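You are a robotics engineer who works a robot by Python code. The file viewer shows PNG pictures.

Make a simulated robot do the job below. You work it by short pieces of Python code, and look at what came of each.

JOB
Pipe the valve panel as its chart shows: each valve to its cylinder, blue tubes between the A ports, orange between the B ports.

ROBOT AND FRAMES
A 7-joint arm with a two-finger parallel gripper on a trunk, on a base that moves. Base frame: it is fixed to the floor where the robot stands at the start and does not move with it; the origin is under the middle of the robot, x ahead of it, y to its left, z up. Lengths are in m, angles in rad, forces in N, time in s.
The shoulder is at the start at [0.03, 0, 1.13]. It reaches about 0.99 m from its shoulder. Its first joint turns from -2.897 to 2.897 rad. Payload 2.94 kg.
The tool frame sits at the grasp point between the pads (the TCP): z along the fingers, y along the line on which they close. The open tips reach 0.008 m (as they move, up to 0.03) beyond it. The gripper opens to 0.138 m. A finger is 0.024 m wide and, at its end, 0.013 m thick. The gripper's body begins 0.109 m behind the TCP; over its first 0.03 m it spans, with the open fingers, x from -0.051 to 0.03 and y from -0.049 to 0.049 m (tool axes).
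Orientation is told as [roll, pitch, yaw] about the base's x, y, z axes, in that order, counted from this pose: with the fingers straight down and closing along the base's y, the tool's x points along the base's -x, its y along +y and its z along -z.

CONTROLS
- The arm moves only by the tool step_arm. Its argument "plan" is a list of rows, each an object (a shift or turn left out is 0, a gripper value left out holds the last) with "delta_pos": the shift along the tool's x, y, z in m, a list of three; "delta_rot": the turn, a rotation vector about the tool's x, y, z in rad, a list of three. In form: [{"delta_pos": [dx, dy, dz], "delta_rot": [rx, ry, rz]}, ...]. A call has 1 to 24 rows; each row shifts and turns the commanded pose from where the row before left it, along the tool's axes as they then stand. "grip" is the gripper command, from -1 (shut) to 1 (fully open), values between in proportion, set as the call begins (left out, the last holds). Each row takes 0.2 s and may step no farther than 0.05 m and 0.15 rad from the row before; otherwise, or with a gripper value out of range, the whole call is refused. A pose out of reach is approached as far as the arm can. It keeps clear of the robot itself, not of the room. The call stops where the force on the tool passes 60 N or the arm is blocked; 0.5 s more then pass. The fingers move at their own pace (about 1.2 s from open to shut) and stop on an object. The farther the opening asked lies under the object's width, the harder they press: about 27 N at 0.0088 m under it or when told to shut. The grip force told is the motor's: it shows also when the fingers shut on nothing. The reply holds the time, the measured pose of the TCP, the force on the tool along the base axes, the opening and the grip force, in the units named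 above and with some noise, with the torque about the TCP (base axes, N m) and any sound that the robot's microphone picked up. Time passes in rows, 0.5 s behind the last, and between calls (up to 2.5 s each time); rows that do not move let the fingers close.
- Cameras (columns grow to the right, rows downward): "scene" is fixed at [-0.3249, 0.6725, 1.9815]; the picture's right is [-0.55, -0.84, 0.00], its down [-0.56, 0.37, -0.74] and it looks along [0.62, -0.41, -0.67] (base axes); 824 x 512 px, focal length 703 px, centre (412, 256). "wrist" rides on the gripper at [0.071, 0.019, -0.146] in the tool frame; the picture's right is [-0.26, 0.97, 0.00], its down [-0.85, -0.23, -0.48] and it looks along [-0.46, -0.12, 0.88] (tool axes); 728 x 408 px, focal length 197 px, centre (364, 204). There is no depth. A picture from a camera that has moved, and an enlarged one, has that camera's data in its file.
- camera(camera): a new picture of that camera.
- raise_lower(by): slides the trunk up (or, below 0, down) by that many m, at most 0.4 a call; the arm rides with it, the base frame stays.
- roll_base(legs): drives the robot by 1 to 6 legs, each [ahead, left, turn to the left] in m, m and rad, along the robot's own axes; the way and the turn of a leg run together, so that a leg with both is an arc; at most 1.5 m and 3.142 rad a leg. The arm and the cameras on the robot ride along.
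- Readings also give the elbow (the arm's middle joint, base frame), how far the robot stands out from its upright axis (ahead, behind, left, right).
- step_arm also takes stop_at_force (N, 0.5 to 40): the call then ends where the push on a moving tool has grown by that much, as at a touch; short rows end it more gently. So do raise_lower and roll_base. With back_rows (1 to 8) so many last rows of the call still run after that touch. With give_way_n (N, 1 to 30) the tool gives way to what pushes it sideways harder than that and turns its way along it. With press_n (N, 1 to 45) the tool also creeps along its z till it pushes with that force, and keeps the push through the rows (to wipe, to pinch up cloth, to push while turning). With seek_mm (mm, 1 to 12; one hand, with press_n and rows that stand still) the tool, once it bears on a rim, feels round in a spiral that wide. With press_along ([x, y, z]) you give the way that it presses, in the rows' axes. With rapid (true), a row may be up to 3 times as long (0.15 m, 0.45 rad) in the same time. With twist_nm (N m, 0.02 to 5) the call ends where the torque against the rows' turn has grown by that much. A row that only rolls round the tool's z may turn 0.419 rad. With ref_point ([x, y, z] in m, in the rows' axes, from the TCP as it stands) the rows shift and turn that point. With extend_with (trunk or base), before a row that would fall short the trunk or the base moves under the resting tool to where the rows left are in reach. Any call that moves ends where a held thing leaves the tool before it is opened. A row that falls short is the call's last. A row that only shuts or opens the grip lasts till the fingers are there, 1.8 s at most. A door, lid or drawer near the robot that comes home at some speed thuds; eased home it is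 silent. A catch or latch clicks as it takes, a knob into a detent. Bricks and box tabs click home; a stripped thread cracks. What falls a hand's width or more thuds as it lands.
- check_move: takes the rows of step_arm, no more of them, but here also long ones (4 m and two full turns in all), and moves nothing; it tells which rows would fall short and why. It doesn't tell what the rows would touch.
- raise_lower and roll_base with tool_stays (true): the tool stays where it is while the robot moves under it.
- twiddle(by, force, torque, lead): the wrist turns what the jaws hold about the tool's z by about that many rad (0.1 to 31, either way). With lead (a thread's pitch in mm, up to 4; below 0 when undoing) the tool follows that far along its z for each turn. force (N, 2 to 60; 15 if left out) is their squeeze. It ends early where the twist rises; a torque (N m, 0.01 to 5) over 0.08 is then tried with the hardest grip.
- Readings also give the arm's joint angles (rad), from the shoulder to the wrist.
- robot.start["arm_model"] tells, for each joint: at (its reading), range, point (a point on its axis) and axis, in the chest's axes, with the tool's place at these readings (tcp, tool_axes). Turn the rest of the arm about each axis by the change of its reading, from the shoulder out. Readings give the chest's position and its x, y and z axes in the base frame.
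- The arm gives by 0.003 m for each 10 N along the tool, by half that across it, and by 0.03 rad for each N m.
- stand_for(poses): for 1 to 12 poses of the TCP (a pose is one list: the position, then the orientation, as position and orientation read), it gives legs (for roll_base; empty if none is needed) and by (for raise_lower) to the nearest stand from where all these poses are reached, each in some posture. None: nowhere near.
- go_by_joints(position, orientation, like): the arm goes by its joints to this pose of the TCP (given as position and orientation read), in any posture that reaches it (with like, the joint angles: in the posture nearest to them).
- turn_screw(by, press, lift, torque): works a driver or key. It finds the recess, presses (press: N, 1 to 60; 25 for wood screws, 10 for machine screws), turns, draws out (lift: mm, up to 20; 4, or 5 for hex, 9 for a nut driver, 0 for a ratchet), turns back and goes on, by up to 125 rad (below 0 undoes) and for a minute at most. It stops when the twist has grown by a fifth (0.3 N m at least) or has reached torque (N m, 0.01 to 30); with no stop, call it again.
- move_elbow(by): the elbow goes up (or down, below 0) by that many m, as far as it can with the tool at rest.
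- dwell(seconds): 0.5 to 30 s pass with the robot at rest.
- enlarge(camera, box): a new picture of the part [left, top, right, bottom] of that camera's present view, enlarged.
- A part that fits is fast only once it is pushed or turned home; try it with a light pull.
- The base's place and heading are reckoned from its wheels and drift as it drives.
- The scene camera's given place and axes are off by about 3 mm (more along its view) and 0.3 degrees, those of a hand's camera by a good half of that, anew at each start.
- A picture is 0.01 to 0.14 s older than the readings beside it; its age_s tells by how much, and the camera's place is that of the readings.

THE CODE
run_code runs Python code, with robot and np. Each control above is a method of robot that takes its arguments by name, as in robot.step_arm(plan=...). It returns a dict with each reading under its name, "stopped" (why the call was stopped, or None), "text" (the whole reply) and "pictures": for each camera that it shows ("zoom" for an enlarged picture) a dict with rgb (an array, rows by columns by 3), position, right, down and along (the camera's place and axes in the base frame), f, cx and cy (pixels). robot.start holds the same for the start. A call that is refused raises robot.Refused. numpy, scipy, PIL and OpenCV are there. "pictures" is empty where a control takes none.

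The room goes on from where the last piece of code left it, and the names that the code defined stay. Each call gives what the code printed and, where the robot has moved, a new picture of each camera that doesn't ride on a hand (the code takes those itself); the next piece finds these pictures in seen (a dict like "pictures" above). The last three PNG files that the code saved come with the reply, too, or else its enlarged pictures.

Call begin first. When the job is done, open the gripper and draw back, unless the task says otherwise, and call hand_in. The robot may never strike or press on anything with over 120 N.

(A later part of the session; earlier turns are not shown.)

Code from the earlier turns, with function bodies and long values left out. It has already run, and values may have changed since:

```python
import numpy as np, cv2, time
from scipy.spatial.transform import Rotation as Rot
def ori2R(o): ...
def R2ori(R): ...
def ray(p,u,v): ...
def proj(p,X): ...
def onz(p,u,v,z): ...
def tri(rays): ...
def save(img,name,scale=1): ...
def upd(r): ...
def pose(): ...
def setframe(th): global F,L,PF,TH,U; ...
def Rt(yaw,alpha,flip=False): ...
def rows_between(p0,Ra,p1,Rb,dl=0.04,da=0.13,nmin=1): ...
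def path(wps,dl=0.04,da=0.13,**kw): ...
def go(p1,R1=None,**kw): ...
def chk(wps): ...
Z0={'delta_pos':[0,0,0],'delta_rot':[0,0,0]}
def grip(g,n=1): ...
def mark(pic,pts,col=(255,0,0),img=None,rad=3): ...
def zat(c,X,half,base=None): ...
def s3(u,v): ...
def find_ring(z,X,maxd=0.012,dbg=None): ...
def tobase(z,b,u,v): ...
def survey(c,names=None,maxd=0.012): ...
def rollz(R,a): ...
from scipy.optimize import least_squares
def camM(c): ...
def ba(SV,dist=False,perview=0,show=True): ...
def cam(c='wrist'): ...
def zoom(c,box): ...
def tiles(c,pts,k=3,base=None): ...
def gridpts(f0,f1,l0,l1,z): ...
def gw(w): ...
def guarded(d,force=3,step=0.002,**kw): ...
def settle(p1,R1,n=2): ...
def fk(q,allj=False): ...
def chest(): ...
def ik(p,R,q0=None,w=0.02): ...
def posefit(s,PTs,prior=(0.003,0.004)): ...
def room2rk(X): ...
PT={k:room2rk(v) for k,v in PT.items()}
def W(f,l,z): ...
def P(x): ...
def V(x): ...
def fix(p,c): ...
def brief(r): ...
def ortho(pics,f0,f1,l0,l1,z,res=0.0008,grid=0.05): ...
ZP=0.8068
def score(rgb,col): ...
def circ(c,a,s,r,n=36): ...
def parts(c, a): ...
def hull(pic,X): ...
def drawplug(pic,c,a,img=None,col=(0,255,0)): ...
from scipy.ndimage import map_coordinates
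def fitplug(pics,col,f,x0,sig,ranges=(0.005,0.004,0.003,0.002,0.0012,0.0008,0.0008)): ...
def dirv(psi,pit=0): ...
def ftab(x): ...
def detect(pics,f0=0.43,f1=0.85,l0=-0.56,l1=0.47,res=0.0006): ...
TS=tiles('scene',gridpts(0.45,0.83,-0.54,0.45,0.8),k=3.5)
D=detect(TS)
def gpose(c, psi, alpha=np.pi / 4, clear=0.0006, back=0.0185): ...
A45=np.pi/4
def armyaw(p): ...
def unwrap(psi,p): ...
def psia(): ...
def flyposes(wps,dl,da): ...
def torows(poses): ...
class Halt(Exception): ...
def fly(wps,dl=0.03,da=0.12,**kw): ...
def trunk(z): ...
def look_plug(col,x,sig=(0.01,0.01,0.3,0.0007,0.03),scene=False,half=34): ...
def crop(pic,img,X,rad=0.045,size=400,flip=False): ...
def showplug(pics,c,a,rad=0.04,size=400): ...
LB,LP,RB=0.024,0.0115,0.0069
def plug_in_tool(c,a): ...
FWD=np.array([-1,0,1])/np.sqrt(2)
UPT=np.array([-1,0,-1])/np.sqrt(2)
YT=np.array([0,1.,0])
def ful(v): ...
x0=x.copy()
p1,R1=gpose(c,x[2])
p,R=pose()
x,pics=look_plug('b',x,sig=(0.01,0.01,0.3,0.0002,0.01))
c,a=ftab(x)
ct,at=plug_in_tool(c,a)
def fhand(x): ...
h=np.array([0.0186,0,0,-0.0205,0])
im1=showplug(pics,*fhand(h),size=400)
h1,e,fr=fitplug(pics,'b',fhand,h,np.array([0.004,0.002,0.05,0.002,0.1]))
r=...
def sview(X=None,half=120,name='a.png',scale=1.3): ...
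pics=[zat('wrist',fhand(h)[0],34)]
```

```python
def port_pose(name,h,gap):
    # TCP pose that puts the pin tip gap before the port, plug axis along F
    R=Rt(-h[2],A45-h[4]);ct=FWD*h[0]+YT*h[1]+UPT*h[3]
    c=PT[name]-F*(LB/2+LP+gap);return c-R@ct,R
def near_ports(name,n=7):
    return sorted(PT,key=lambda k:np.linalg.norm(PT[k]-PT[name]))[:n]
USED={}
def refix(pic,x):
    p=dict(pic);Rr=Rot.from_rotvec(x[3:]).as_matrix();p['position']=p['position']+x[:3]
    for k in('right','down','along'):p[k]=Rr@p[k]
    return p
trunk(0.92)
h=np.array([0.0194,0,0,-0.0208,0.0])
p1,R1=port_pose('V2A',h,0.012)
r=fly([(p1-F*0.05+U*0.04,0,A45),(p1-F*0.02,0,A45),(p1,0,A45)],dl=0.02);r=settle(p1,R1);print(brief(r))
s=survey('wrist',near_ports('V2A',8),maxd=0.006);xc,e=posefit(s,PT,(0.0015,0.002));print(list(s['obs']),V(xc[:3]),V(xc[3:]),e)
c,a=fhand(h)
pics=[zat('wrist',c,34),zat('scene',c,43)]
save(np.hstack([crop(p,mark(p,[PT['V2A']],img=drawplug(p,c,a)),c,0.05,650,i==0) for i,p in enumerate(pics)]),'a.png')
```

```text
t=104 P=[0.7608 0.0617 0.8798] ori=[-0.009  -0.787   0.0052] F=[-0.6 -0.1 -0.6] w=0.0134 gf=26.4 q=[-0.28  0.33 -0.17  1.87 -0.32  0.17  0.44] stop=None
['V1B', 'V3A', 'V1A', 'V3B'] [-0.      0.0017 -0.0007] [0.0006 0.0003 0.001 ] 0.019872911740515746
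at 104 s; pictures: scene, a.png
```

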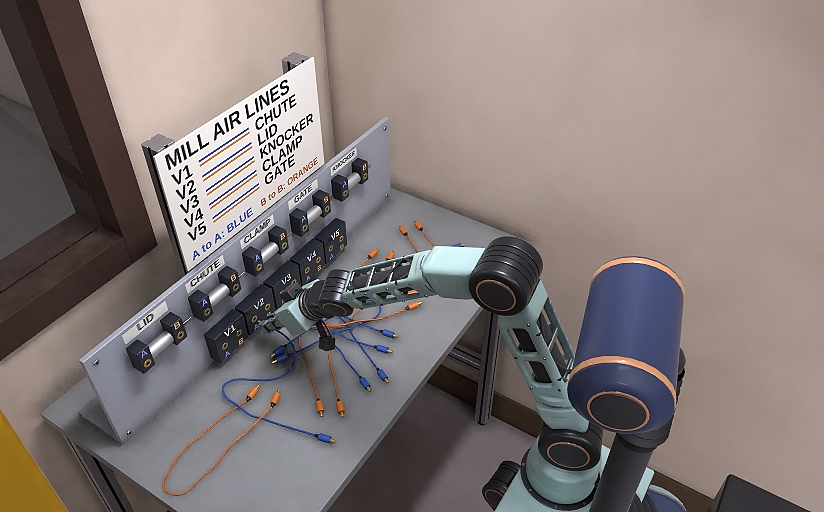

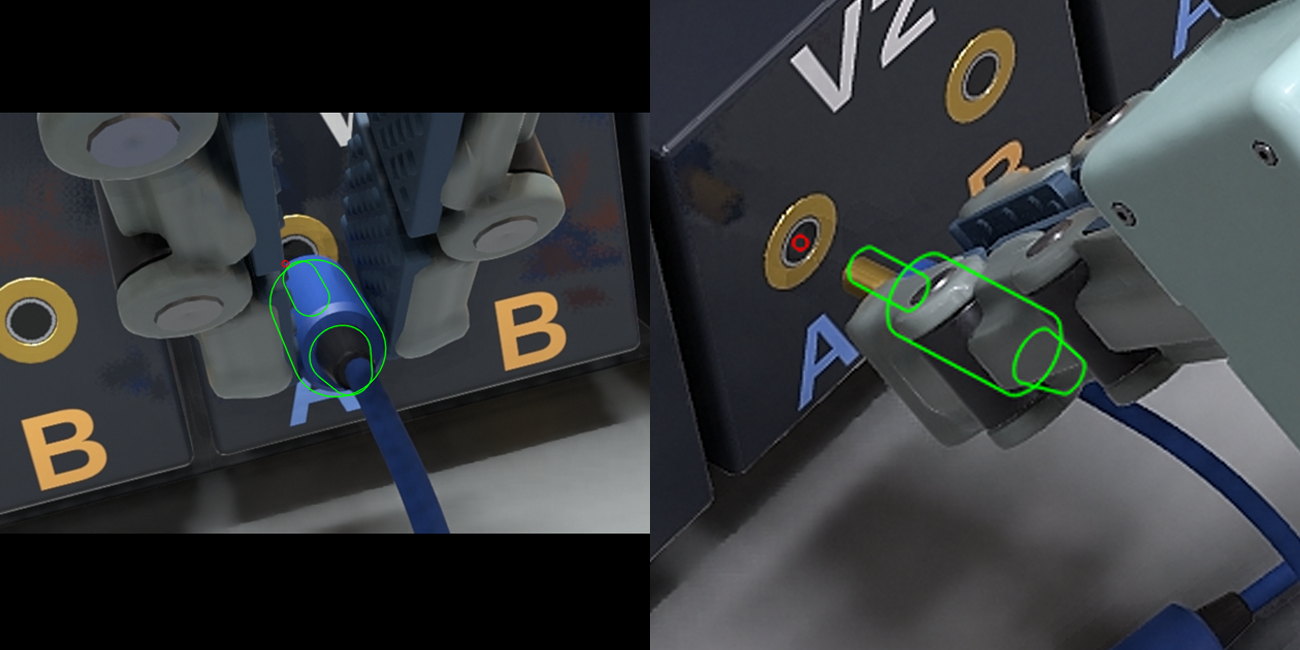

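```python
def room_fit(pics,col,c,a,sig=(0.003,0.003,0.03,0.002,0.04)):
    q=P(c);av=V(a);x0=np.array([q[0],q[1],np.arctan2(av[1],av[0]),q[2],np.arcsin(av[2])])
    return fitplug(pics,col,ftab,x0,np.array(sig),ranges=(0.003,0.0025,0.002,0.0012,0.0008,0.0008))
pics2=[refix(pics[0],xc),pics[1]]
x,e,fr=room_fit(pics2,'b',c+xc[:3],a);c2,a2=ftab(x)
tip=c2+a2*(LB/2+LP);print(x,e,fr,'tip-port',V(tip-PT['V2A']))
save(np.hstack([crop(p,mark(p,[PT['V2A']],img=drawplug(p,c2,a2)),c2,0.03,700,i==0) for i,p in enumerate(pics2)]),'a.png')
print(ful(plug_in_tool(c2-xc[:3],a2)[0]))
```

```text
[ 0.7852  0.0614 -0.1158  0.8543 -0.1257] 0.2742211945071995 0.3046875 tip-port [-0.0067 -0.0038 -0.0065]
[ 0.0244 -0.0018 -0.0248]
at 104 s; pictures: a.png
```

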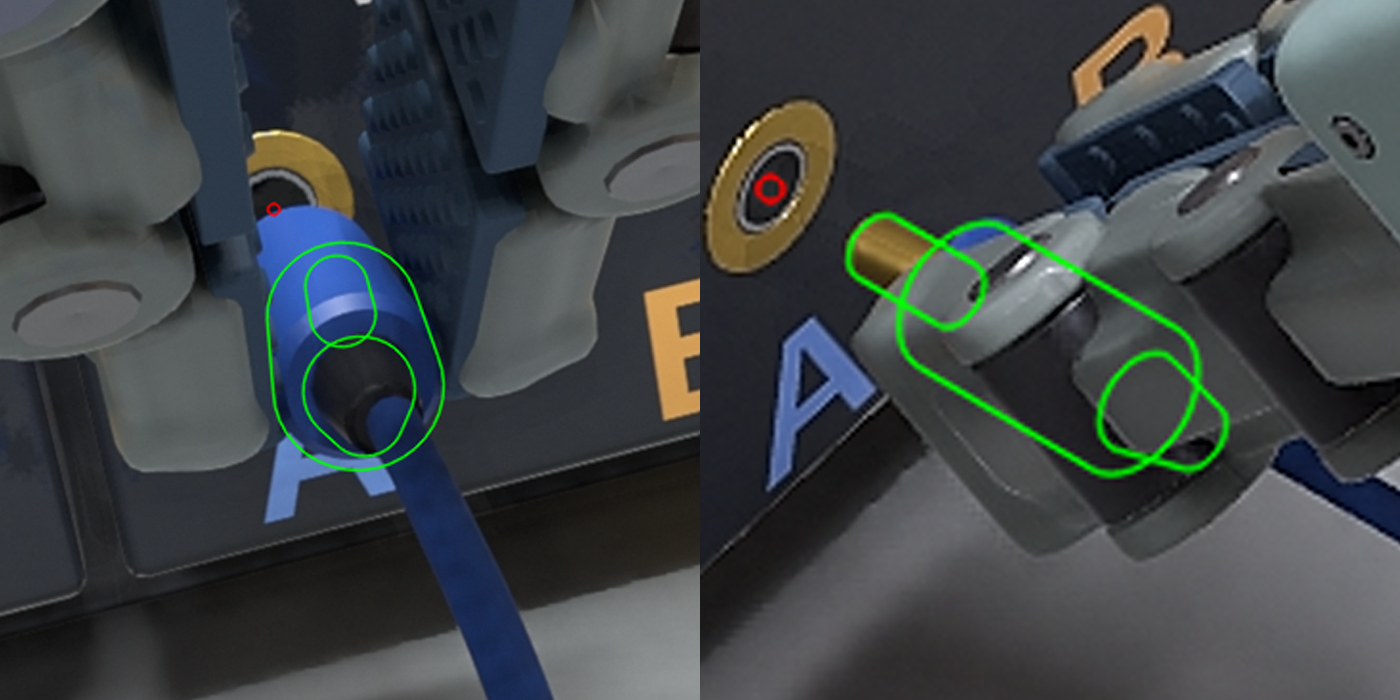

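```python
def edge_search(Sm,q,n,rg,pp,inv=False,thr=12,lvl=25):
    ts=np.arange(-rg*pp-2,rg*pp+2.01,0.5);pts=q+ts[:,None]*n-0.5
    v=map_coordinates(Sm,[pts[:,1],pts[:,0]],order=1,mode='nearest');tm=ts[4:-4];vi,vo=v[:-8],v[8:]
    if inv:vi,vo=vo,vi
    g=(vi-vo)*(vi>lvl)*(vo<0.55*vi)
    b=np.argmax(g*(1-0.3*np.abs(tm)/(rg*pp)))
    if g[b]<thr:return None
    wv=np.clip(g[max(0,b-4):b+5],0,None);return q+n*(wv*tm[max(0,b-4):b+5]).sum()/wv.sum()
RR=0.0042
def hand_curves(c,a):
    e1=np.cross(U,a);e1/=np.linalg.norm(e1);e2=np.cross(a,e1) # left, up
    def arc(s,r,t0,t1,n):
        t=np.radians(np.linspace(t0,t1,n));return c+a*s+r*(np.sin(t)[:,None]*e1+np.cos(t)[:,None]*e2)
    return {'front':arc(LB/2-0.0006,RB,-80,35,24),'rel':arc(-LB/2,RR,-100,120,30)}
def fit_hand(wp,sp,col,x0,sig,ranges=(0.003,0.0025,0.0015,0.001,0.0007)):
    x=np.array(x0,float);x0=x.copy();Sw=score(wp['rgb'],col);Ss=score(sp['rgb'],'y') if sp else None
    for rg in ranges:
        c,a=ftab(x);cv=hand_curves(c,a);M=[];pp=wp['f']/((c-wp['position'])@wp['along'])
        for k,X in cv.items():
            uv=proj(wp,X);cen=proj(wp,c+a*(LB/2 if k=='front' else -LB/2));tg=np.gradient(uv,axis=0)
            for i in range(len(uv)):
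                n=np.array([tg[i,1],-tg[i,0]]);n/=np.linalg.norm(n);n=n if n@(uv[i]-cen)>0 else -n
                q=edge_search(Sw,uv[i],n,rg,pp,inv=(k=='rel'),thr=12 if k=='front' else 8,lvl=30 if k=='front' else 14)
                if q is not None:M.append((k,i,i,0,n,q,pp))
        if sp:
            pa=parts(c,a);i,uv=hull(sp,pa['pin']);pp=sp['f']/((c-sp['position'])@sp['along']);cen=uv.mean(0);poly=uv[i];nx=np.roll(i,-1)
            seg=np.linalg.norm(uv[nx]-poly,axis=1);cum=np.concatenate([[0],np.cumsum(seg)]);tipuv=proj(sp,c+a*(LB/2+LP))
            for s_ in np.arange(0,cum[-1],0.0005*pp):
                m=np.searchsorted(cum,s_,side='right')-1;t=(s_-cum[m])/max(seg[m],1e-9);q=poly[m]*(1-t)+uv[nx[m]]*t
                if np.linalg.norm(q-tipuv)>0.0058*pp:continue
                d=(uv[nx[m]]-poly[m])/max(seg[m],1e-9);n=np.array([d[1],-d[0]]);n=n if n@(q-cen)>0 else -n
                q=edge_search(Ss,q,n,rg,pp,thr=12,lvl=20)
                if q is not None:M.append(('pin',i[m],nx[m],t,n,q,pp))
        def res(x):
            c,a=ftab(x);UV={k:proj(wp,X) for k,X in hand_curves(c,a).items()}
            if sp:UV['pin']=proj(sp,parts(c,a)['pin'])
            e=[(UV[k][i0]*(1-t)+UV[k][i1]*t-q)@n/pp/0.0005 for k,i0,i1,t,n,q,pp in M]
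            return np.concatenate([e,(x-x0)/sig])
        s=least_squares(res,x,x_scale=np.array(sig),loss='cauchy',f_scale=max(0.6,rg/0.002),max_nfev=20);x=s.x
    e=np.abs(s.fun[:len(M)]*0.5)
    return x,{k:int(sum(1 for m,ee in zip(M,e) if m[0]==k and ee<0.35)) for k in('front','rel','pin')}
def draw_hand(p,c,a,wr):
    im=p['rgb'].copy()
    cs=list(hand_curves(c,a).values()) if wr else []
    for X in cs: cv2.polylines(im,[np.round((proj(p,X)-0.5)*16).astype(np.int32)],False,(0,255,0),1,cv2.LINE_AA,4)
    if not wr:
        i,uv=hull(p,parts(c,a)['pin']);cv2.polylines(im,[np.round((uv[i]-0.5)*16).astype(np.int32)],True,(0,255,0),1,cv2.LINE_AA,4)
    return im
def ca2x(c,a):
    q=P(c);av=V(a);return np.array([q[0],q[1],np.arctan2(av[1],av[0]),q[2],np.arcsin(av[2])])
x,cnt=fit_hand(pics2[0],pics2[1],'b',ca2x(c+xc[:3],a),np.array([0.003,0.003,0.02,0.002,0.05]));c2,a2=ftab(x)
tip=c2+a2*(LB/2+LP);print(x,cnt,'tip-port',V(tip-PT['V2A']));print(ful(plug_in_tool(c2-xc[:3],a2)[0]),ful(plug_in_tool(c2,a2)[1]))
save(np.hstack([crop(p,mark(p,[PT['V2A']],img=draw_hand(p,c2,a2,i==0)),c2,0.03,700,i==0) for i,p in enumerate(pics2)]),'a.png')
```

```text
[0.7792 0.0634 0.0202 0.8592 0.0181] {'front': 22, 'rel': 30, 'pin': 29} tip-port [-0.0124  0.0014  0.0017]
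[ 0.0184  0.0001 -0.0199] [0.9996 0.0212 0.0166]
at 104 s; pictures: a.png
```

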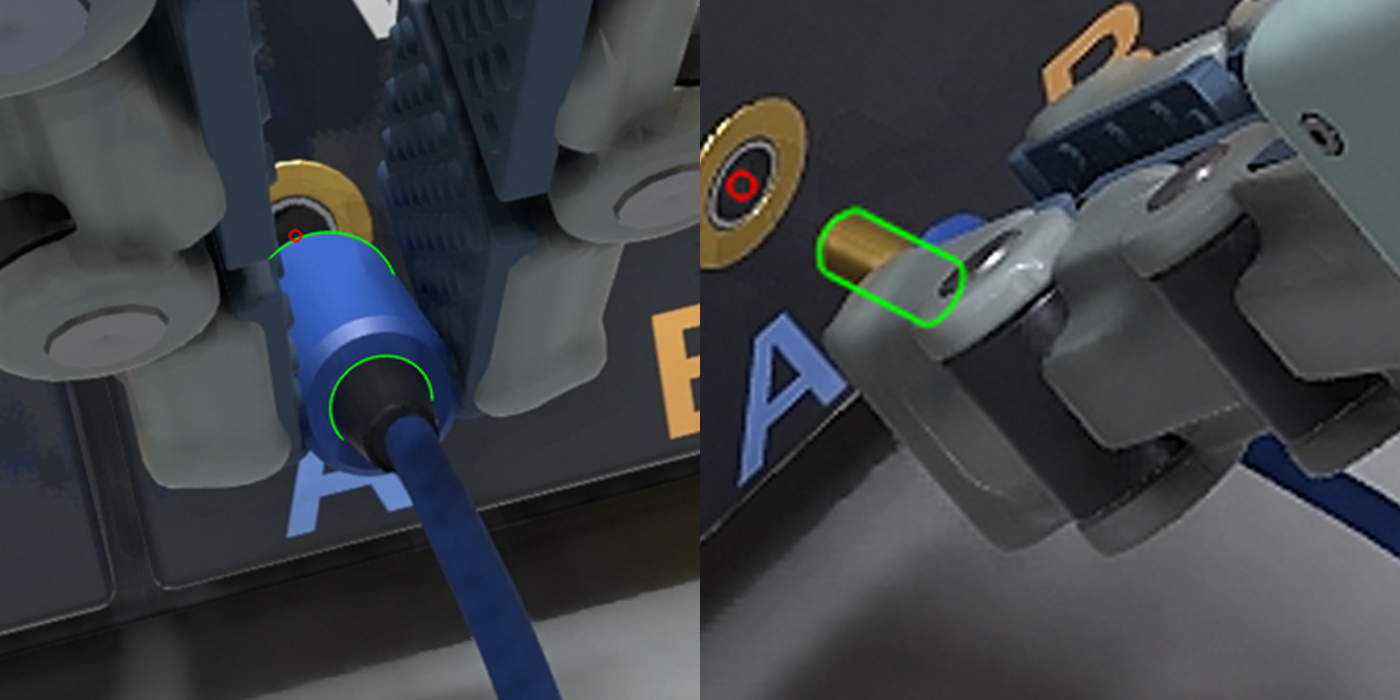

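```python
def rel(d,rot=None,n=1,still=1,**kw):
    p,R=pose();row={'delta_pos':[float(x) for x in R.T@np.array(d)/n],'delta_rot':[float(x) for x in (R.T@np.array(rot)/n if rot is not None else np.zeros(3))]}
    return upd(robot.step_arm(plan=[row]*n+[Z0]*still,**kw))
H={'h':np.array([0.0184,0.0001,0.0,-0.0199,0.0]),'xc':np.zeros(6)}
def measure(name,col,npt=4,scene=True):
    b=cam();cand=[k for k in sorted(PT,key=lambda k:np.linalg.norm(PT[k]-PT[name])) if k not in USED and k!=name]
    obs={}
    for k in cand[:10]:
        uv=proj(b,PT[k])
        if not(10<uv[0]<718 and 10<uv[1]<300) or np.linalg.norm(uv-proj(b,fhand(H['h'])[0]))<22:continue
        z=zat('wrist',PT[k],34,b);e=find_ring(z,PT[k],0.006)
        if e and e[5]<0.025: obs[k]=(np.array([(e[1]-z['cx'])/z['f'],(e[2]-z['cy'])/z['f']]),e)
        if len(obs)>=npt:break
    xc=np.zeros(6);e=-1
    if obs: xc,e=posefit({'cam':b,'obs':obs},PT,(0.0012,0.0015))
    c,a=fhand(H['h']);wp=refix(zat('wrist',c,34,b),xc);sp=zat('scene',c,43) if scene else None
    c=c+xc[:3]+np.cross(xc[3:],c-b['position'])
    x,cnt=fit_hand(wp,sp,col,ca2x(c,a),np.array([0.003,0.003,0.02,0.001,0.05]));c2,a2=ftab(x)
    ct,at=plug_in_tool(c2-xc[:3]-np.cross(xc[3:],c2-b['position']),a2);ct,at=ful(ct),ful(at)
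    err=V(c2+a2*(LB/2+LP)-PT[name])
    print(name,'rings',len(obs),'%.2f'%e,'camoff',np.round(V(xc[:3])*1e3,1),cnt,'tip-port mm',np.round(err*1e3,1),'yaw/pitch %.3f %.3f'%(x[2],x[4]),'in hand',np.round(ct*1e3,1))
    H['img']=np.hstack([crop(p,mark(p,[PT[name]],img=draw_hand(p,c2,a2,i==0)),c2+a2*0.008,0.035,420,i==0) for i,p in enumerate([wp,sp]) if p])
    H['last']=np.array([ct[0],ct[1],np.arcsin(at[1]),ct[2],np.arcsin(at[2])])
    return err,x,cnt
r=rel(PF@np.array([0.008,-0.0014,-0.0017]),n=2);print(brief(r))
err,x,cnt=measure('V2A','b');im=[H['img']]
if np.hypot(err[1],err[2])>0.0005:
    r=rel(PF@np.array([0.001,-err[1],-err[2]]));print(brief(r));err,x,cnt=measure('V2A','b');im.append(H['img'])
save(np.hstack(im),'a.png')
```

```text
t=105 P=[0.7677 0.0598 0.8766] ori=[-0.007  -0.787   0.0052] F=[0.4 0.2 0.3] w=0.0134 gf=27.0 q=[-0.27  0.35 -0.15  1.85 -0.31  0.17  0.43] stop=None
V2A rings 4 0.02 camoff [-0.4 -0.5 -0.1] {'front': 22, 'rel': 30, 'pin': 24} tip-port mm [-2.9 -0.7 -1.1] yaw/pitch 0.019 0.024 in hand [ 21.3   2.3 -20.3]
t=105 P=[0.7693 0.0614 0.8784] ori=[-0.007  -0.787   0.0052] F=[-0.6  0.2  0.1] w=0.0134 gf=27.0 q=[-0.26  0.35 -0.15  1.84 -0.31  0.18  0.42] stop=None
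V2A rings 4 0.02 camoff [ 0.1 -0.3 -0.1] {'front': 22, 'rel': 30, 'pin': 21} tip-port mm [-3.8  0.1  1.5] yaw/pitch 0.018 0.015 in hand [ 18.4   1.1 -19.2]
at 105 s; pictures: scene, a.png
```

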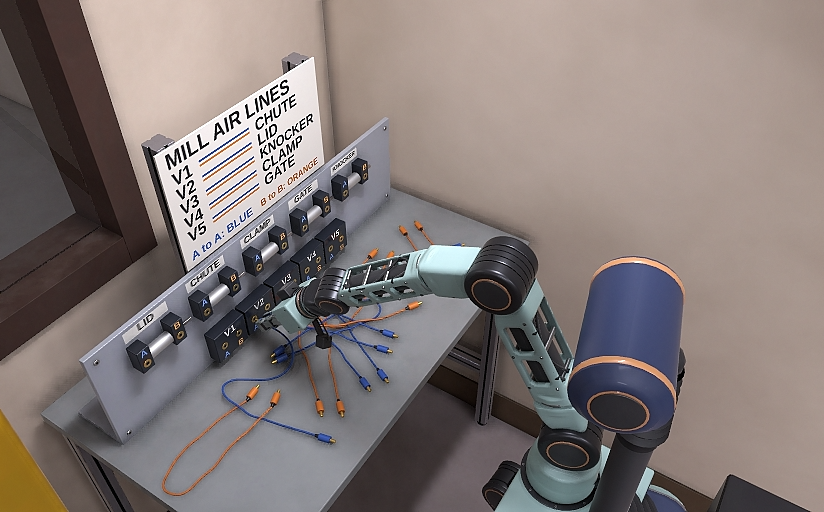

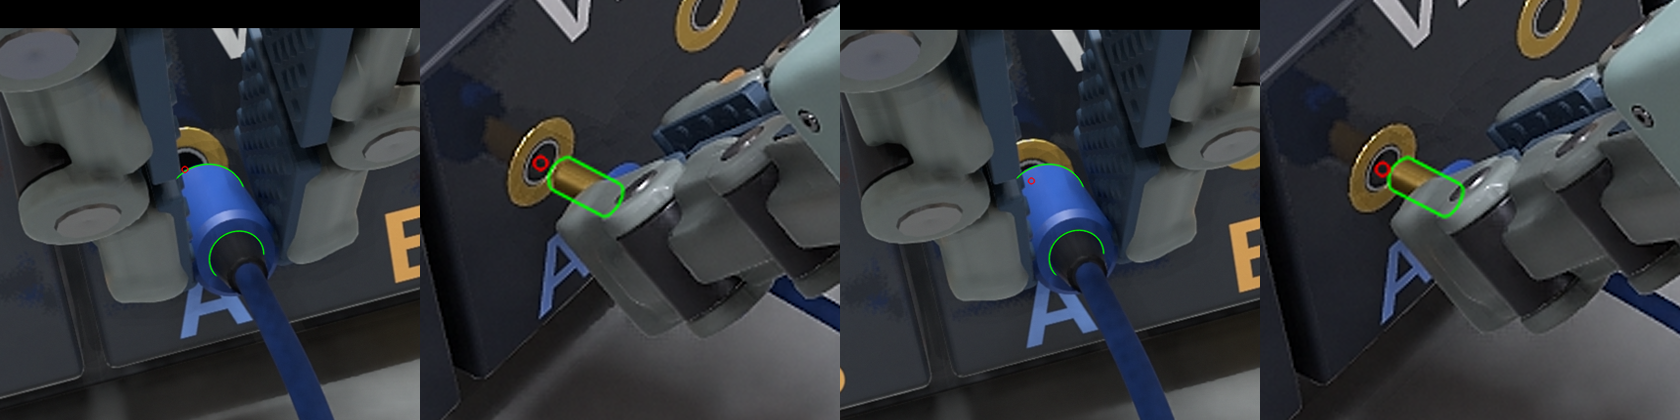

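```python
r=rel(PF@np.array([0.001,0,-0.0010]));print(brief(r))
for i in range(14):
    r=rel(F*0.0015,n=1,still=2,stop_at_force=14);f=V(r['ft_force'])
    print(i,np.round(P(r['position'])*1e3,1),np.round(f,1),np.round(V(r['ft_torque']),2),r['grip_width'],r['stopped'],[l for l in r['text'].split('\n') if 'sound' in l or 'click' in l or 'heard' in l])
    if f[0]<-9 or r['stopped']:break
print(r['text'])
c,a=fhand(H['h']);pics=[zat('wrist',c,34),zat('scene',c,43)]
save(np.hstack([crop(p,p['rgb'],c,0.04,600,i==0) for i,p in enumerate(pics)]),'a.png')
```

```text
t=106 P=[0.7707 0.0605 0.8772] ori=[-0.007  -0.787   0.0042] F=[ 0.4  0.  -0.7] w=0.0134 gf=26.4 q=[-0.26  0.36 -0.14  1.83 -0.31  0.18  0.42] stop=None
0 [773.   60.9 878.2] [ 0.5 -0.4 -0.5] [-0.01 -0.02  0.01] 0.0134 None []
1 [772.9  59.4 878.7] [-1.4  1.7  0.2] [0.01 0.01 0.06] 0.0134 None []
2 [773.2  59.3 878.6] [-2.3  3.7  2.3] [0.1  0.01 0.11] 0.0134 None []
3 [773.7  61.  877.9] [-2.6  2.5  1.9] [0.09 0.   0.11] 0.0134 None []
4 [776.4  60.9 877.2] [-3.7  2.   1.7] [ 0.05 -0.02  0.12] 0.0134 None []
5 [777.2  60.5 879.1] [-5.4  2.4  1.5] [0.06 0.07 0.12] 0.0134 None []
6 [777.4  60.6 877.9] [-7.4  3.2  2.8] [0.1  0.02 0.15] 0.0134 None []
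7 [778.4  61.1 878.1] [-9.3  3.3  1.8] [0.09 0.09 0.13] 0.0134 None []
time: 112.7
position: [0.6878, 0.372, 0.8781]
orientation: [-0.006, -0.783, 0.426]
ft_force: [-9.8, -0.8, 1.8]
mean force: [-9.37, -0.49, 1.72]
ft_torque: [0.04, 0.12, 0.13]
grip_width: 0.0134
grasp_force: 26.7
joint angles: [-0.216, 0.38, -0.101, 1.798, -0.29, 0.197, 0.389]
elbow: [0.2465, 0.1435, 1.2421]
joints allow a turn about the tool's z of: [3.84, -4.189]
trunk travel left (down, up): [-0.14, 0.314]
robot x, y, heading: [0.0826, 0.0393, 0.413]
stands out: [0.717, 0.283, 0.283, 0.283]
chest position: [0.0816, 0.0368, 0.9198]
chest axes: [[0.9157, 0.4019, 0.001], [-0.4019, 0.9157, -0.0003], [-0.0011, -0.0002, 1.0]]
at 113 s; pictures: scene, a.png
```

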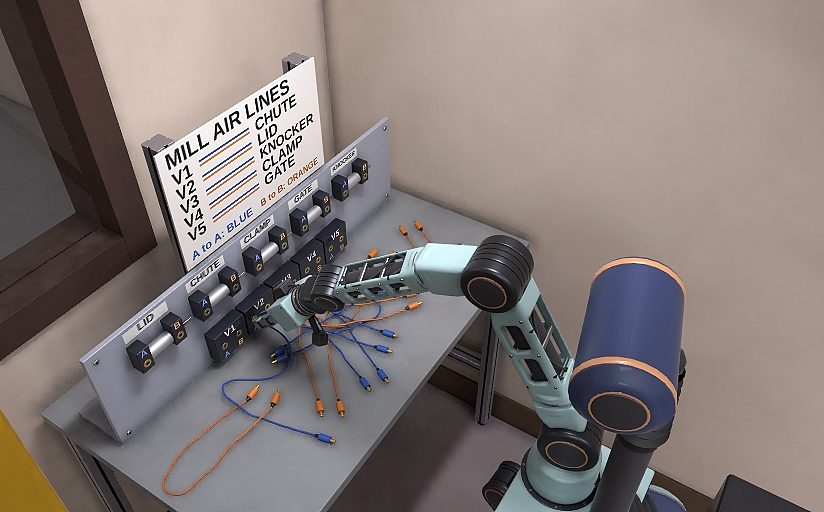

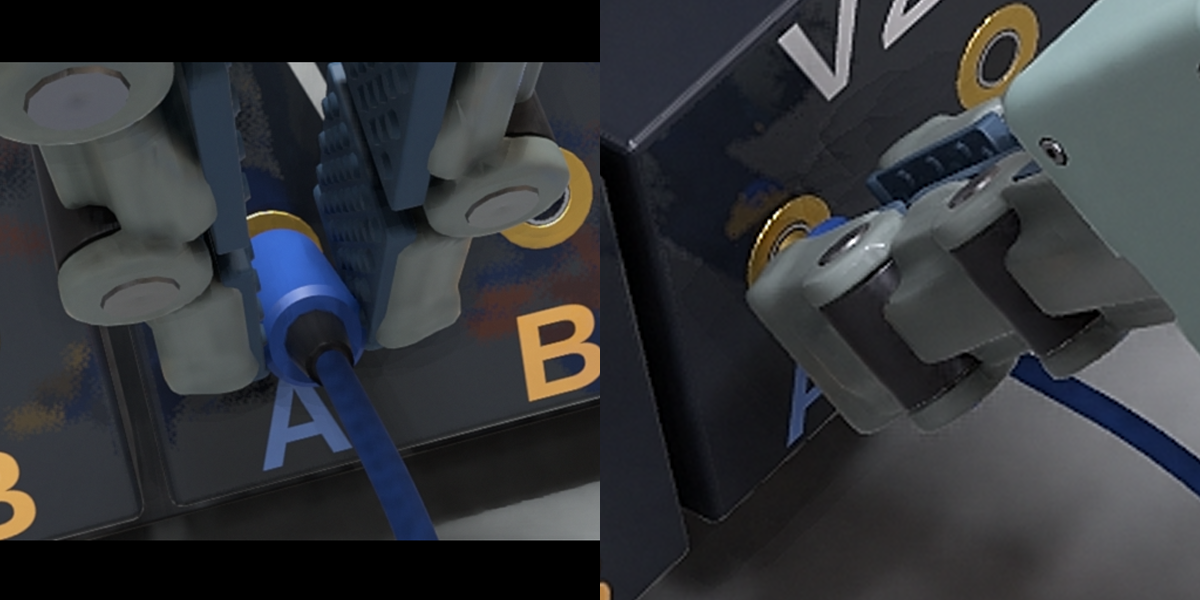

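```python
def snd(r): return [l for l in r['text'].split('\n') if any(k in l for k in('sound','click','heard','thud','micro'))]
for i in range(12):
    r=rel(F*0.0015+(L*0.0004+U*0.0002)*(i<2),n=1,still=2,stop_at_force=20);f=V(r['mean force'] if 'mean force' in r else r['ft_force'])
    print(i,np.round(P(r['position'])*1e3,1),np.round(f,1),np.round(V(r['ft_torque']),2),r['grip_width'],r['stopped'],snd(r))
    if f[0]<-22 or r['stopped'] or snd(r) or P(r['position'])[0]>0.7865:break
print(r['text'])
c,a=fhand(H['h']);pics=[zat('wrist',c,34),zat('scene',c,43)]
save(np.hstack([crop(p,p['rgb'],c,0.04,600,i==0) for i,p in enumerate(pics)]),'a.png')
```

```text
0 [779.   61.2 878.1] [-11.    2.7   1.6] [0.06 0.15 0.11] 0.0134 None []
1 [781.5  60.2 878.6] [-9.   1.7  1.4] [0.01 0.14 0.08] 0.0134 None ['heard: snap']
time: 114.4
position: [0.691, 0.3724, 0.8786]
orientation: [-0.003, -0.781, 0.422]
ft_force: [-7.8, -1.3, 0.9]
mean force: [-8.91, -2.09, 1.4]
ft_torque: [-0.05, 0.13, 0.08]
grip_width: 0.0134
grasp_force: 27.1
joint angles: [-0.202, 0.387, -0.087, 1.784, -0.283, 0.206, 0.38]
elbow: [0.248, 0.1457, 1.2399]
joints allow a turn about the tool's z of: [3.84, -4.189]
trunk travel left (down, up): [-0.14, 0.314]
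robot x, y, heading: [0.0827, 0.0393, 0.413]
stands out: [0.72, 0.283, 0.283, 0.283]
chest position: [0.0817, 0.0368, 0.9198]
chest axes: [[0.9157, 0.4018, 0.0009], [-0.4018, 0.9157, -0.0002], [-0.0009, -0.0002, 1.0]]
heard: snap
at 114 s; pictures: scene, a.png
```

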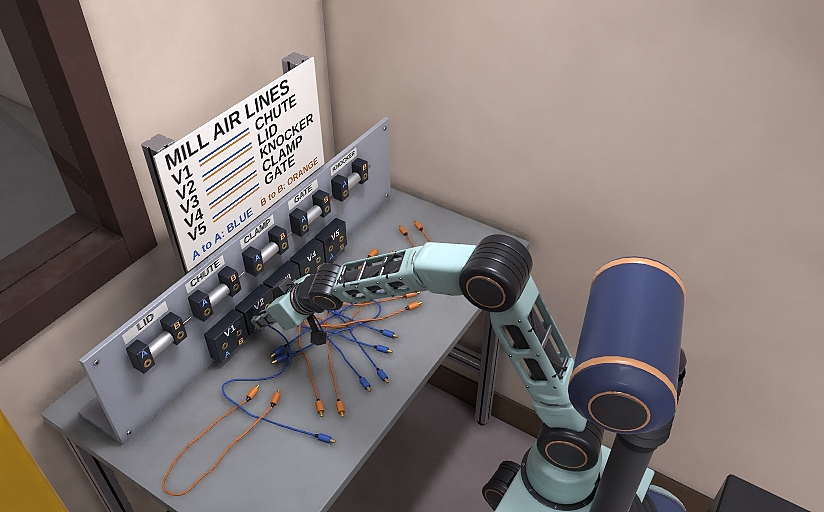

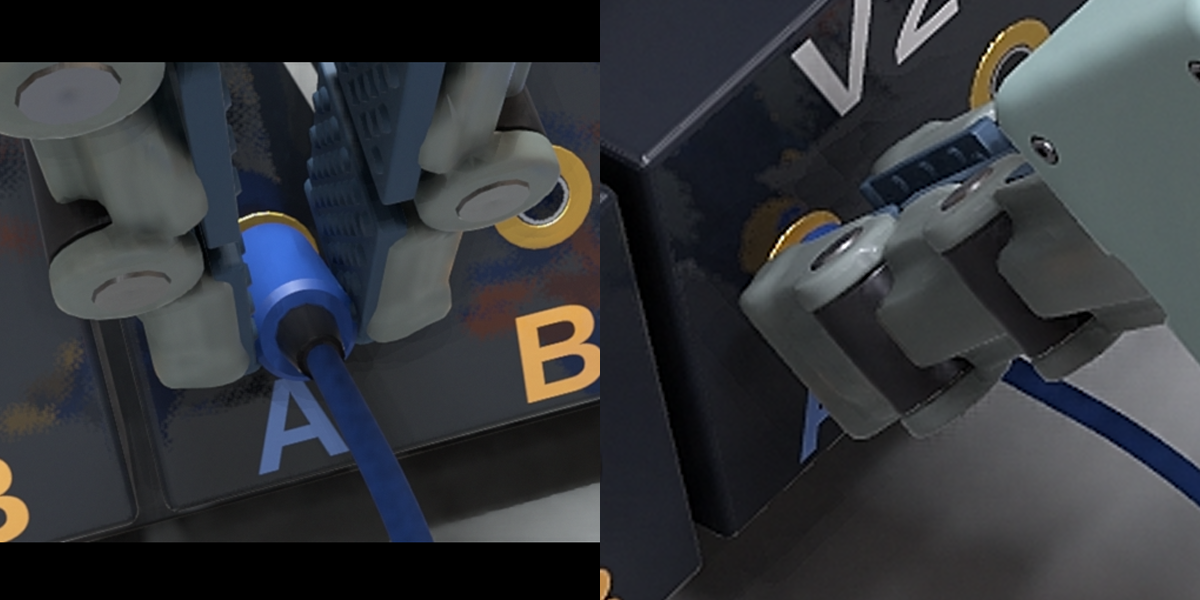

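```python
def frc(r): return V(r['mean force'] if 'mean force' in r else r['ft_force'])
for i in range(4):
    r=rel(F*0.0015,n=1,still=3,stop_at_force=20);f=frc(r)
    print(i,np.round(P(r['position'])*1e3,1),np.round(f,1),r['grip_width'],r['stopped'],snd(r))
    if f[0]<-15 or r['stopped']:break
for i in range(12):
    r=rel(-F*0.0015,n=1,still=3);f=frc(r)
    print('back',i,np.round(P(r['position'])*1e3,1),np.round(f,1),r['grip_width'],r['stopped'],snd(r))
    if f[0]>3.0 or r['stopped']:break
```

```text
0 [783.5  61.1 877.6] [-9.1  1.5  1.2] 0.0134 None []
1 [782.5  60.1 876.8] [-10.4   2.4   1.6] 0.0134 None []
2 [782.6  60.2 876.8] [-14.1   2.    1.8] 0.0134 None []
3 [782.9  60.4 876.8] [-16.9   2.    2.3] 0.0131 None []
back 0 [782.9  60.4 876.7] [-13.7   2.2   1.6] 0.0131 None []
back 1 [783.1  60.5 878.6] [-11.    1.5   1.4] 0.0131 None []
back 2 [783.   60.4 878.5] [-9.2  2.3  1.4] 0.0131 None []
back 3 [782.9  60.3 878.4] [-3.7  2.9  0.6] 0.0131 None []
back 4 [782.7  60.4 878.2] [-0.4  1.1 -0. ] 0.0131 None []
back 5 [782.7  60.4 878.3] [ 2.1  1.  -1.7] 0.0131 None []
back 6 [782.6  60.3 878.4] [ 6.6  1.3 -2.3] 0.0131 None []
at 125 s; pictures: scene
```

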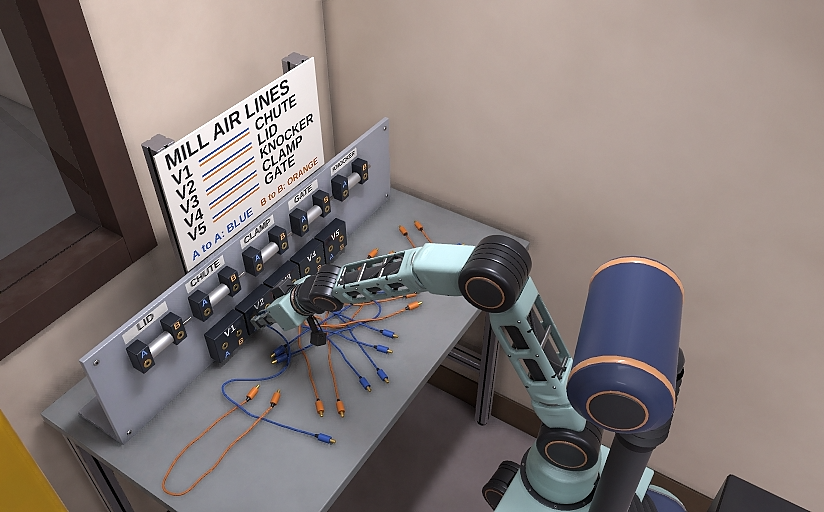

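```python
r=rel(F*0.003,n=1,still=2);print(frc(r))
r=grip(gw(0.026),1);print(brief(r))
p,R=pose()
r=fly([(p-R[:,2]*0.03+U*0.005,0,A45),(p-R[:,2]*0.08+U*0.02,0,A45)],dl=0.012);print(brief(r),snd(r))
USED['V2A']='B4'
def park(f=0.52,l=-0.12,z=1.08):
    p,_=pose();return fly([(W(f,l,z),0,0.5)])
r=park()
def table(name='a.png',f0=0.42,f1=0.88,l0=-0.56,l1=0.47,res=0.0007,pr=True):
    global TS,D
    TS=tiles('scene',gridpts(max(f0,0.44),min(f1,0.87),max(l0,-0.54),min(l1,0.45),0.8),k=3.5);D=detect(TS,f0,f1,l0,l1)
    if pr:print('; '.join('%s %.3f %.3f %d'%(d[0],d[1],d[2],round(np.degrees(d[3]))) for d in D))
    save(ortho(TS,f0,f1,l0,l1,ZP,res),name)
table()
z=sview(PT['V2A']-F*0.03,45,'b.png',1)
```

```text
[0.5944 0.7206 0.21  ]
t=126 P=[0.7837 0.0607 0.8777] ori=[ 0.001  -0.788   0.0032] F=[-0.3 -0.2  0.1] w=0.0262 gf=0.1 q=[-0.22  0.39 -0.1   1.79 -0.29  0.19  0.39] stop=None
t=129 P=[0.7263 0.0613 0.9546] ori=[-0.001  -0.787   0.0002] F=[ 0.4  0.1 -0.9] w=0.0262 gf=0.2 q=[-0.22  0.16 -0.08  1.87 -0.26  0.34  0.36] stop=None []
b 0.746 0.071 81; b 0.728 0.085 67; b 0.590 -0.427 -122; b 0.576 -0.095 -173; b 0.562 -0.052 -170; b 0.551 -0.406 -120; b 0.542 0.043 154; b 0.531 0.193 -169; b 0.524 0.006 154; o 0.754 -0.294 -92; o 0.740 -0.408 -29; o 0.717 -0.446 -30; o 0.719 0.186 -84; o 0.712 -0.309 -80; o 0.671 0.171 -70; o 0.598 -0.224 -129; o 0.584 0.139 138; o 0.573 -0.197 -121; o 0.549 0.117 138
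at 131 s; pictures: scene, a.png, b.png
```

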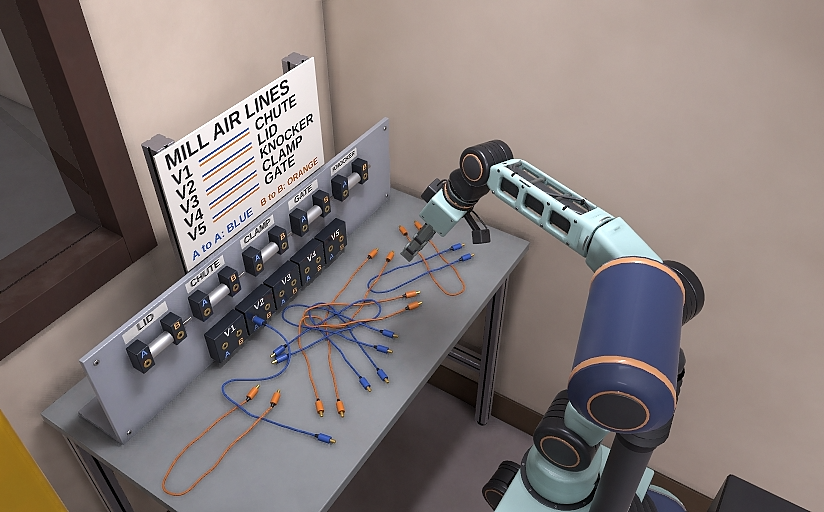

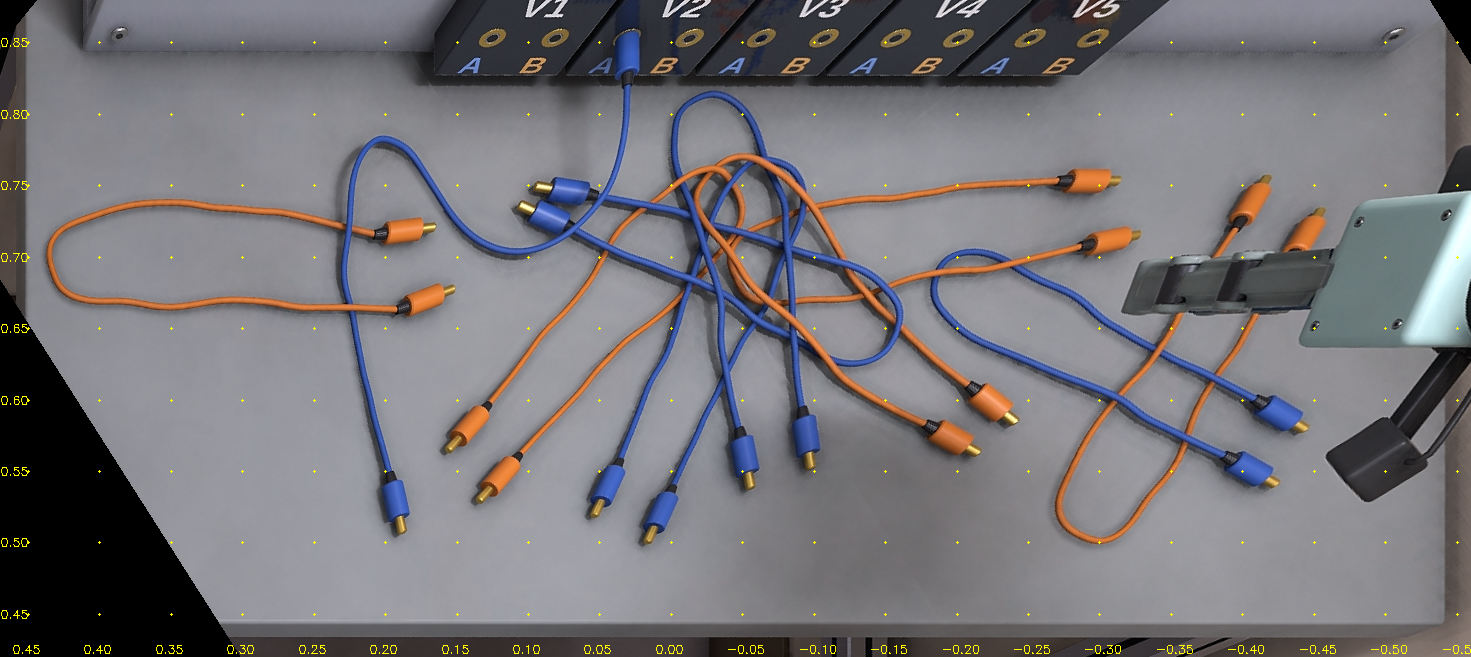

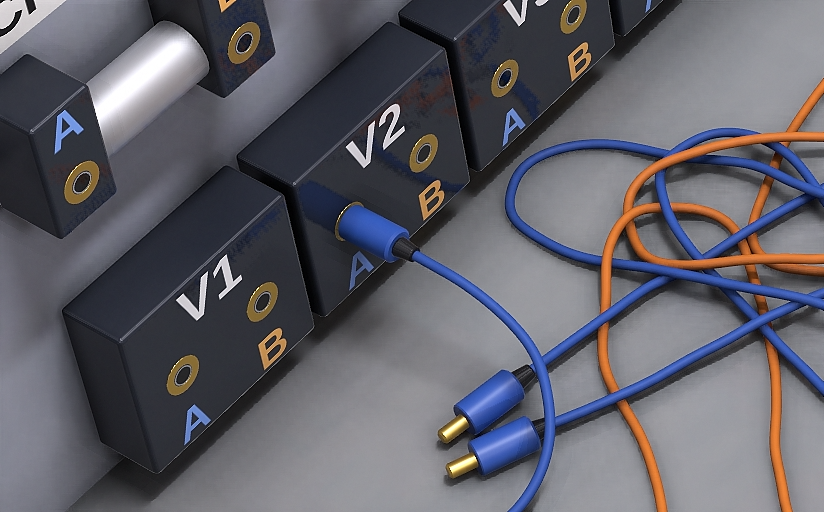

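```python
def gpose(c,psi,pit=0.0,fwd=0.0190,up=-0.0195):
    R=Rt(psi,A45+pit);return c-R@(FWD*fwd+UPT*up),R
def scene_fit(col,f,l,psi,z=ZP,zs=0.0001,ps=0.01):
    x0=np.array([f,l,psi,z,0]);pic=zat('scene',W(f,l,z),43)
    x,e,fr=fitplug([pic],col,ftab,x0,np.array([0.01,0.01,0.3,zs,ps]))
    print('scene plug',np.round(x[[0,1,3]],4),'psi %.1f pitch %.1f err %.2f frac %.2f'%(np.degrees(x[2]),np.degrees(x[4]),e,fr));return x,pic
def hover(col,f,l,psideg,op=0.026,high=0.17,z=ZP):
    x,pic=scene_fit(col,f,l,np.radians(psideg),z)
    c,a=ftab(x);p1,R1=gpose(c,x[2])
    r=fly([(p1+U*high,x[2],0.5),(p1+U*0.045,x[2],A45)],grip=gw(op));r=settle(p1+U*0.045,R1,1);print(brief(r))
    x1=x.copy();x1[3]+=0.0015
    x1,pics=look_plug(col,x1,sig=(0.004,0.004,0.1,0.0002,0.01))
    H['x']=x1;H['col']=col;H['xs']=x;H['img']=showplug(pics+[pic],*ftab(x1),size=420)
    return x1
def descend(pitch=0.0,touch=True):
    x,col=H['x'],H['col'];c,a=ftab(x);p1,R1=gpose(c,x[2],pitch)
    r=fly([(p1+U*0.012,x[2],A45+pitch)],dl=0.012,stop_at_force=6);r=settle(p1+U*0.012,R1)
    x,pics=look_plug(col,x,sig=(0.003,0.003,0.1,0.0002,0.01));c,a=ftab(x);p1,R1=gpose(c,x[2],pitch)
    r=settle(p1+U*0.006,R1)
    r=guarded(-U*(0.011 if touch else 0.006),2.5,0.001);print(brief(r)[:110],'touch' if r['stopped'] else 'no touch')
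    x,pics=look_plug(col,x,sig=(0.003,0.003,0.1,0.0004,0.01));c,a=ftab(x);ct,at=plug_in_tool(c,a);ct,at=ful(ct),ful(at);print('in tool',np.round(ct*1e3,1),np.round(at,3))
    H['x']=x;H['h']=np.array([ct[0],0.0005,0.0,ct[2],0.0]);H['img']=showplug(pics+[zat('scene',c,43)],c,a,size=420)
    return ct,at
def close():
    r=rel(U*0.0004,still=0);r=grip(-1,1);r=grip(-1,2);print('closed w=%.4f gf=%s F=%s'%(r['grip_width'],r['grasp_force'],np.round(frc(r),1)))
    if not 0.0120<r['grip_width']<0.0148:raise Halt('odd width')
def inhand():
    c,a=fhand(H['h']);wp=zat('wrist',c,34)
    x,cnt=fit_hand(wp,None,H['col'],ca2x(c,a),np.array([0.0015,0.0015,0.02,0.002,0.05]));c2,a2=ftab(x);ct,at=plug_in_tool(c2,a2)
    print('in hand',np.round(ful(ct)*1e3,1),np.round(ful(at),3),cnt)
    return crop(wp,draw_hand(wp,c2,a2,True),c2,0.035,420,True)
trunk(1.06)
hover('b',0.531,0.193,191);im=[H['img']]
descend();im.append(H['img'])
save(np.hstack(im),'a.png')
```

```text
scene plug [0.5292 0.193  0.8068] psi 188.5 pitch 6.7 err 0.05 frac 0.99
t=142 P=[0.5459 0.1955 0.872 ] ori=[ 0.     -0.786  -2.9948] F=[ 0.9 -0.1  0.1] w=0.0262 gf=0.0 q=[-0.3   1.08  0.12  0.99  0.07  1.84 -2.91] stop=None
plug [0.5285 0.1929 0.8084] psi 192.1 pitch -0.9 err 0.07 frac 0.86
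plug [0.5257 0.1945 0.8085] psi 192.3 pitch -0.8 err 0.04 frac 0.79
t=148 P=[0.545  0.1977 0.8297] ori=[ 0.003  -0.777  -2.9338] F=[-0.1 -0.3  0. ] w=0.0262 gf=0.1 q=[-0.32  1.14 touch
plug [0.5301 0.1939 0.808 ] psi 192.2 pitch -0.7 err 0.03 frac 0.80
in tool [ 15.6   0.6 -21.6] [ 1.     0.004 -0.004]
at 148 s; pictures: scene, a.png
```

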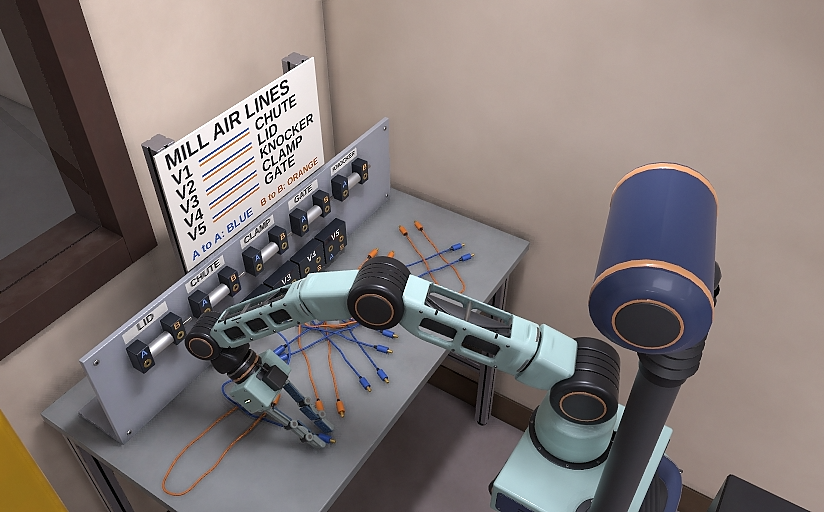

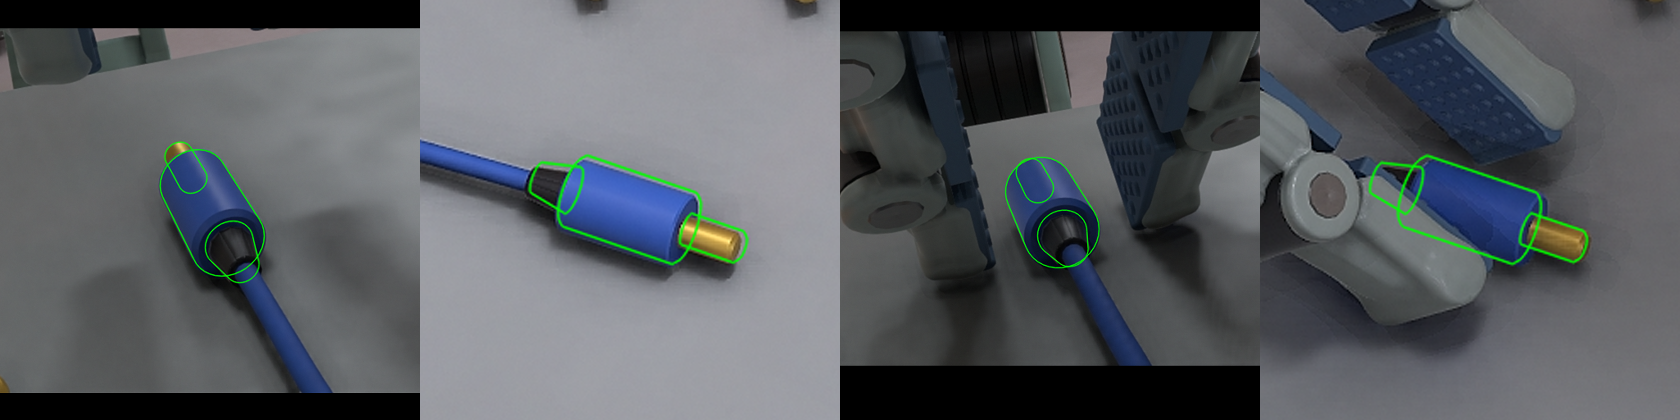

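```python
import inspect
def rob(e,s): return np.sign(e)*s*np.sqrt(np.log1p((e/s)**2))
_ls=least_squares
def ls_rob(res,x,npri,f_scale,**kw):
    def g(x):
        r=res(x);r[:-npri]=rob(r[:-npri],f_scale);return r
    s=_ls(g,x,**kw);s.fun=res(s.x);return s
def least_squares(fun,x0,**kw):
    if kw.get('loss')=='cauchy':
        kw.pop('loss');fs=kw.pop('f_scale');return ls_rob(fun,x0,len(x0),fs,**kw)
    return _ls(fun,x0,**kw)
for i in range(2):
    b=cam();p,R=pose();print(P(p),R.T@(b['position']-p),Rot.from_matrix(R.T@camM(b)).as_rotvec(),b['age_s'])
    x,pics=look_plug('b',H['x'],sig=(0.003,0.003,0.1,0.003,0.01));c,a=ftab(x);ct,at=plug_in_tool(c,a);print(ful(ct),ful(at))
    r=upd(robot.dwell(seconds=0.6))
x,pic=scene_fit('b',0.529,0.193,np.radians(192))
print(ful(plug_in_tool(*ftab(x))[0]))
xh,cnt=fit_hand(pics[0],pic,'b',H['x'],np.array([0.003,0.003,0.05,0.002,0.01]));print(xh,cnt,ful(plug_in_tool(*ftab(xh))[0]))
save(np.hstack([crop(p,draw_hand(p,*ftab(xh),i==0),c,0.035,600,i==0) for i,p in enumerate([pics[0],pic])]),'a.png')
```

```text
[0.545  0.1977 0.8297] [ 0.0731  0.0187 -0.1448] [-0.3509 -0.4533  1.7948] 0.027
plug [0.5303 0.1939 0.8081] psi 192.3 pitch -0.6 err 0.01 frac 0.82
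[ 0.0154  0.0006 -0.0215] [ 1.      0.0044 -0.0022]
[0.5449 0.1978 0.8297] [ 0.0731  0.0191 -0.1449] [-0.3496 -0.455   1.7944] 0.029
plug [0.5301 0.1939 0.8081] psi 192.3 pitch -0.6 err 0.01 frac 0.82
[ 0.0155  0.0006 -0.0215] [ 1.      0.0033 -0.0028]
scene plug [0.5294 0.1931 0.8068] psi 192.6 pitch 0.2 err 0.06 frac 0.70
[ 0.0164  0.0012 -0.0228]
[0.53   0.1939 3.3612 0.8077 0.0039] {'front': 24, 'rel': 28, 'pin': 32} [ 0.0157  0.0006 -0.0219]
at 149 s; pictures: scene, a.png
```

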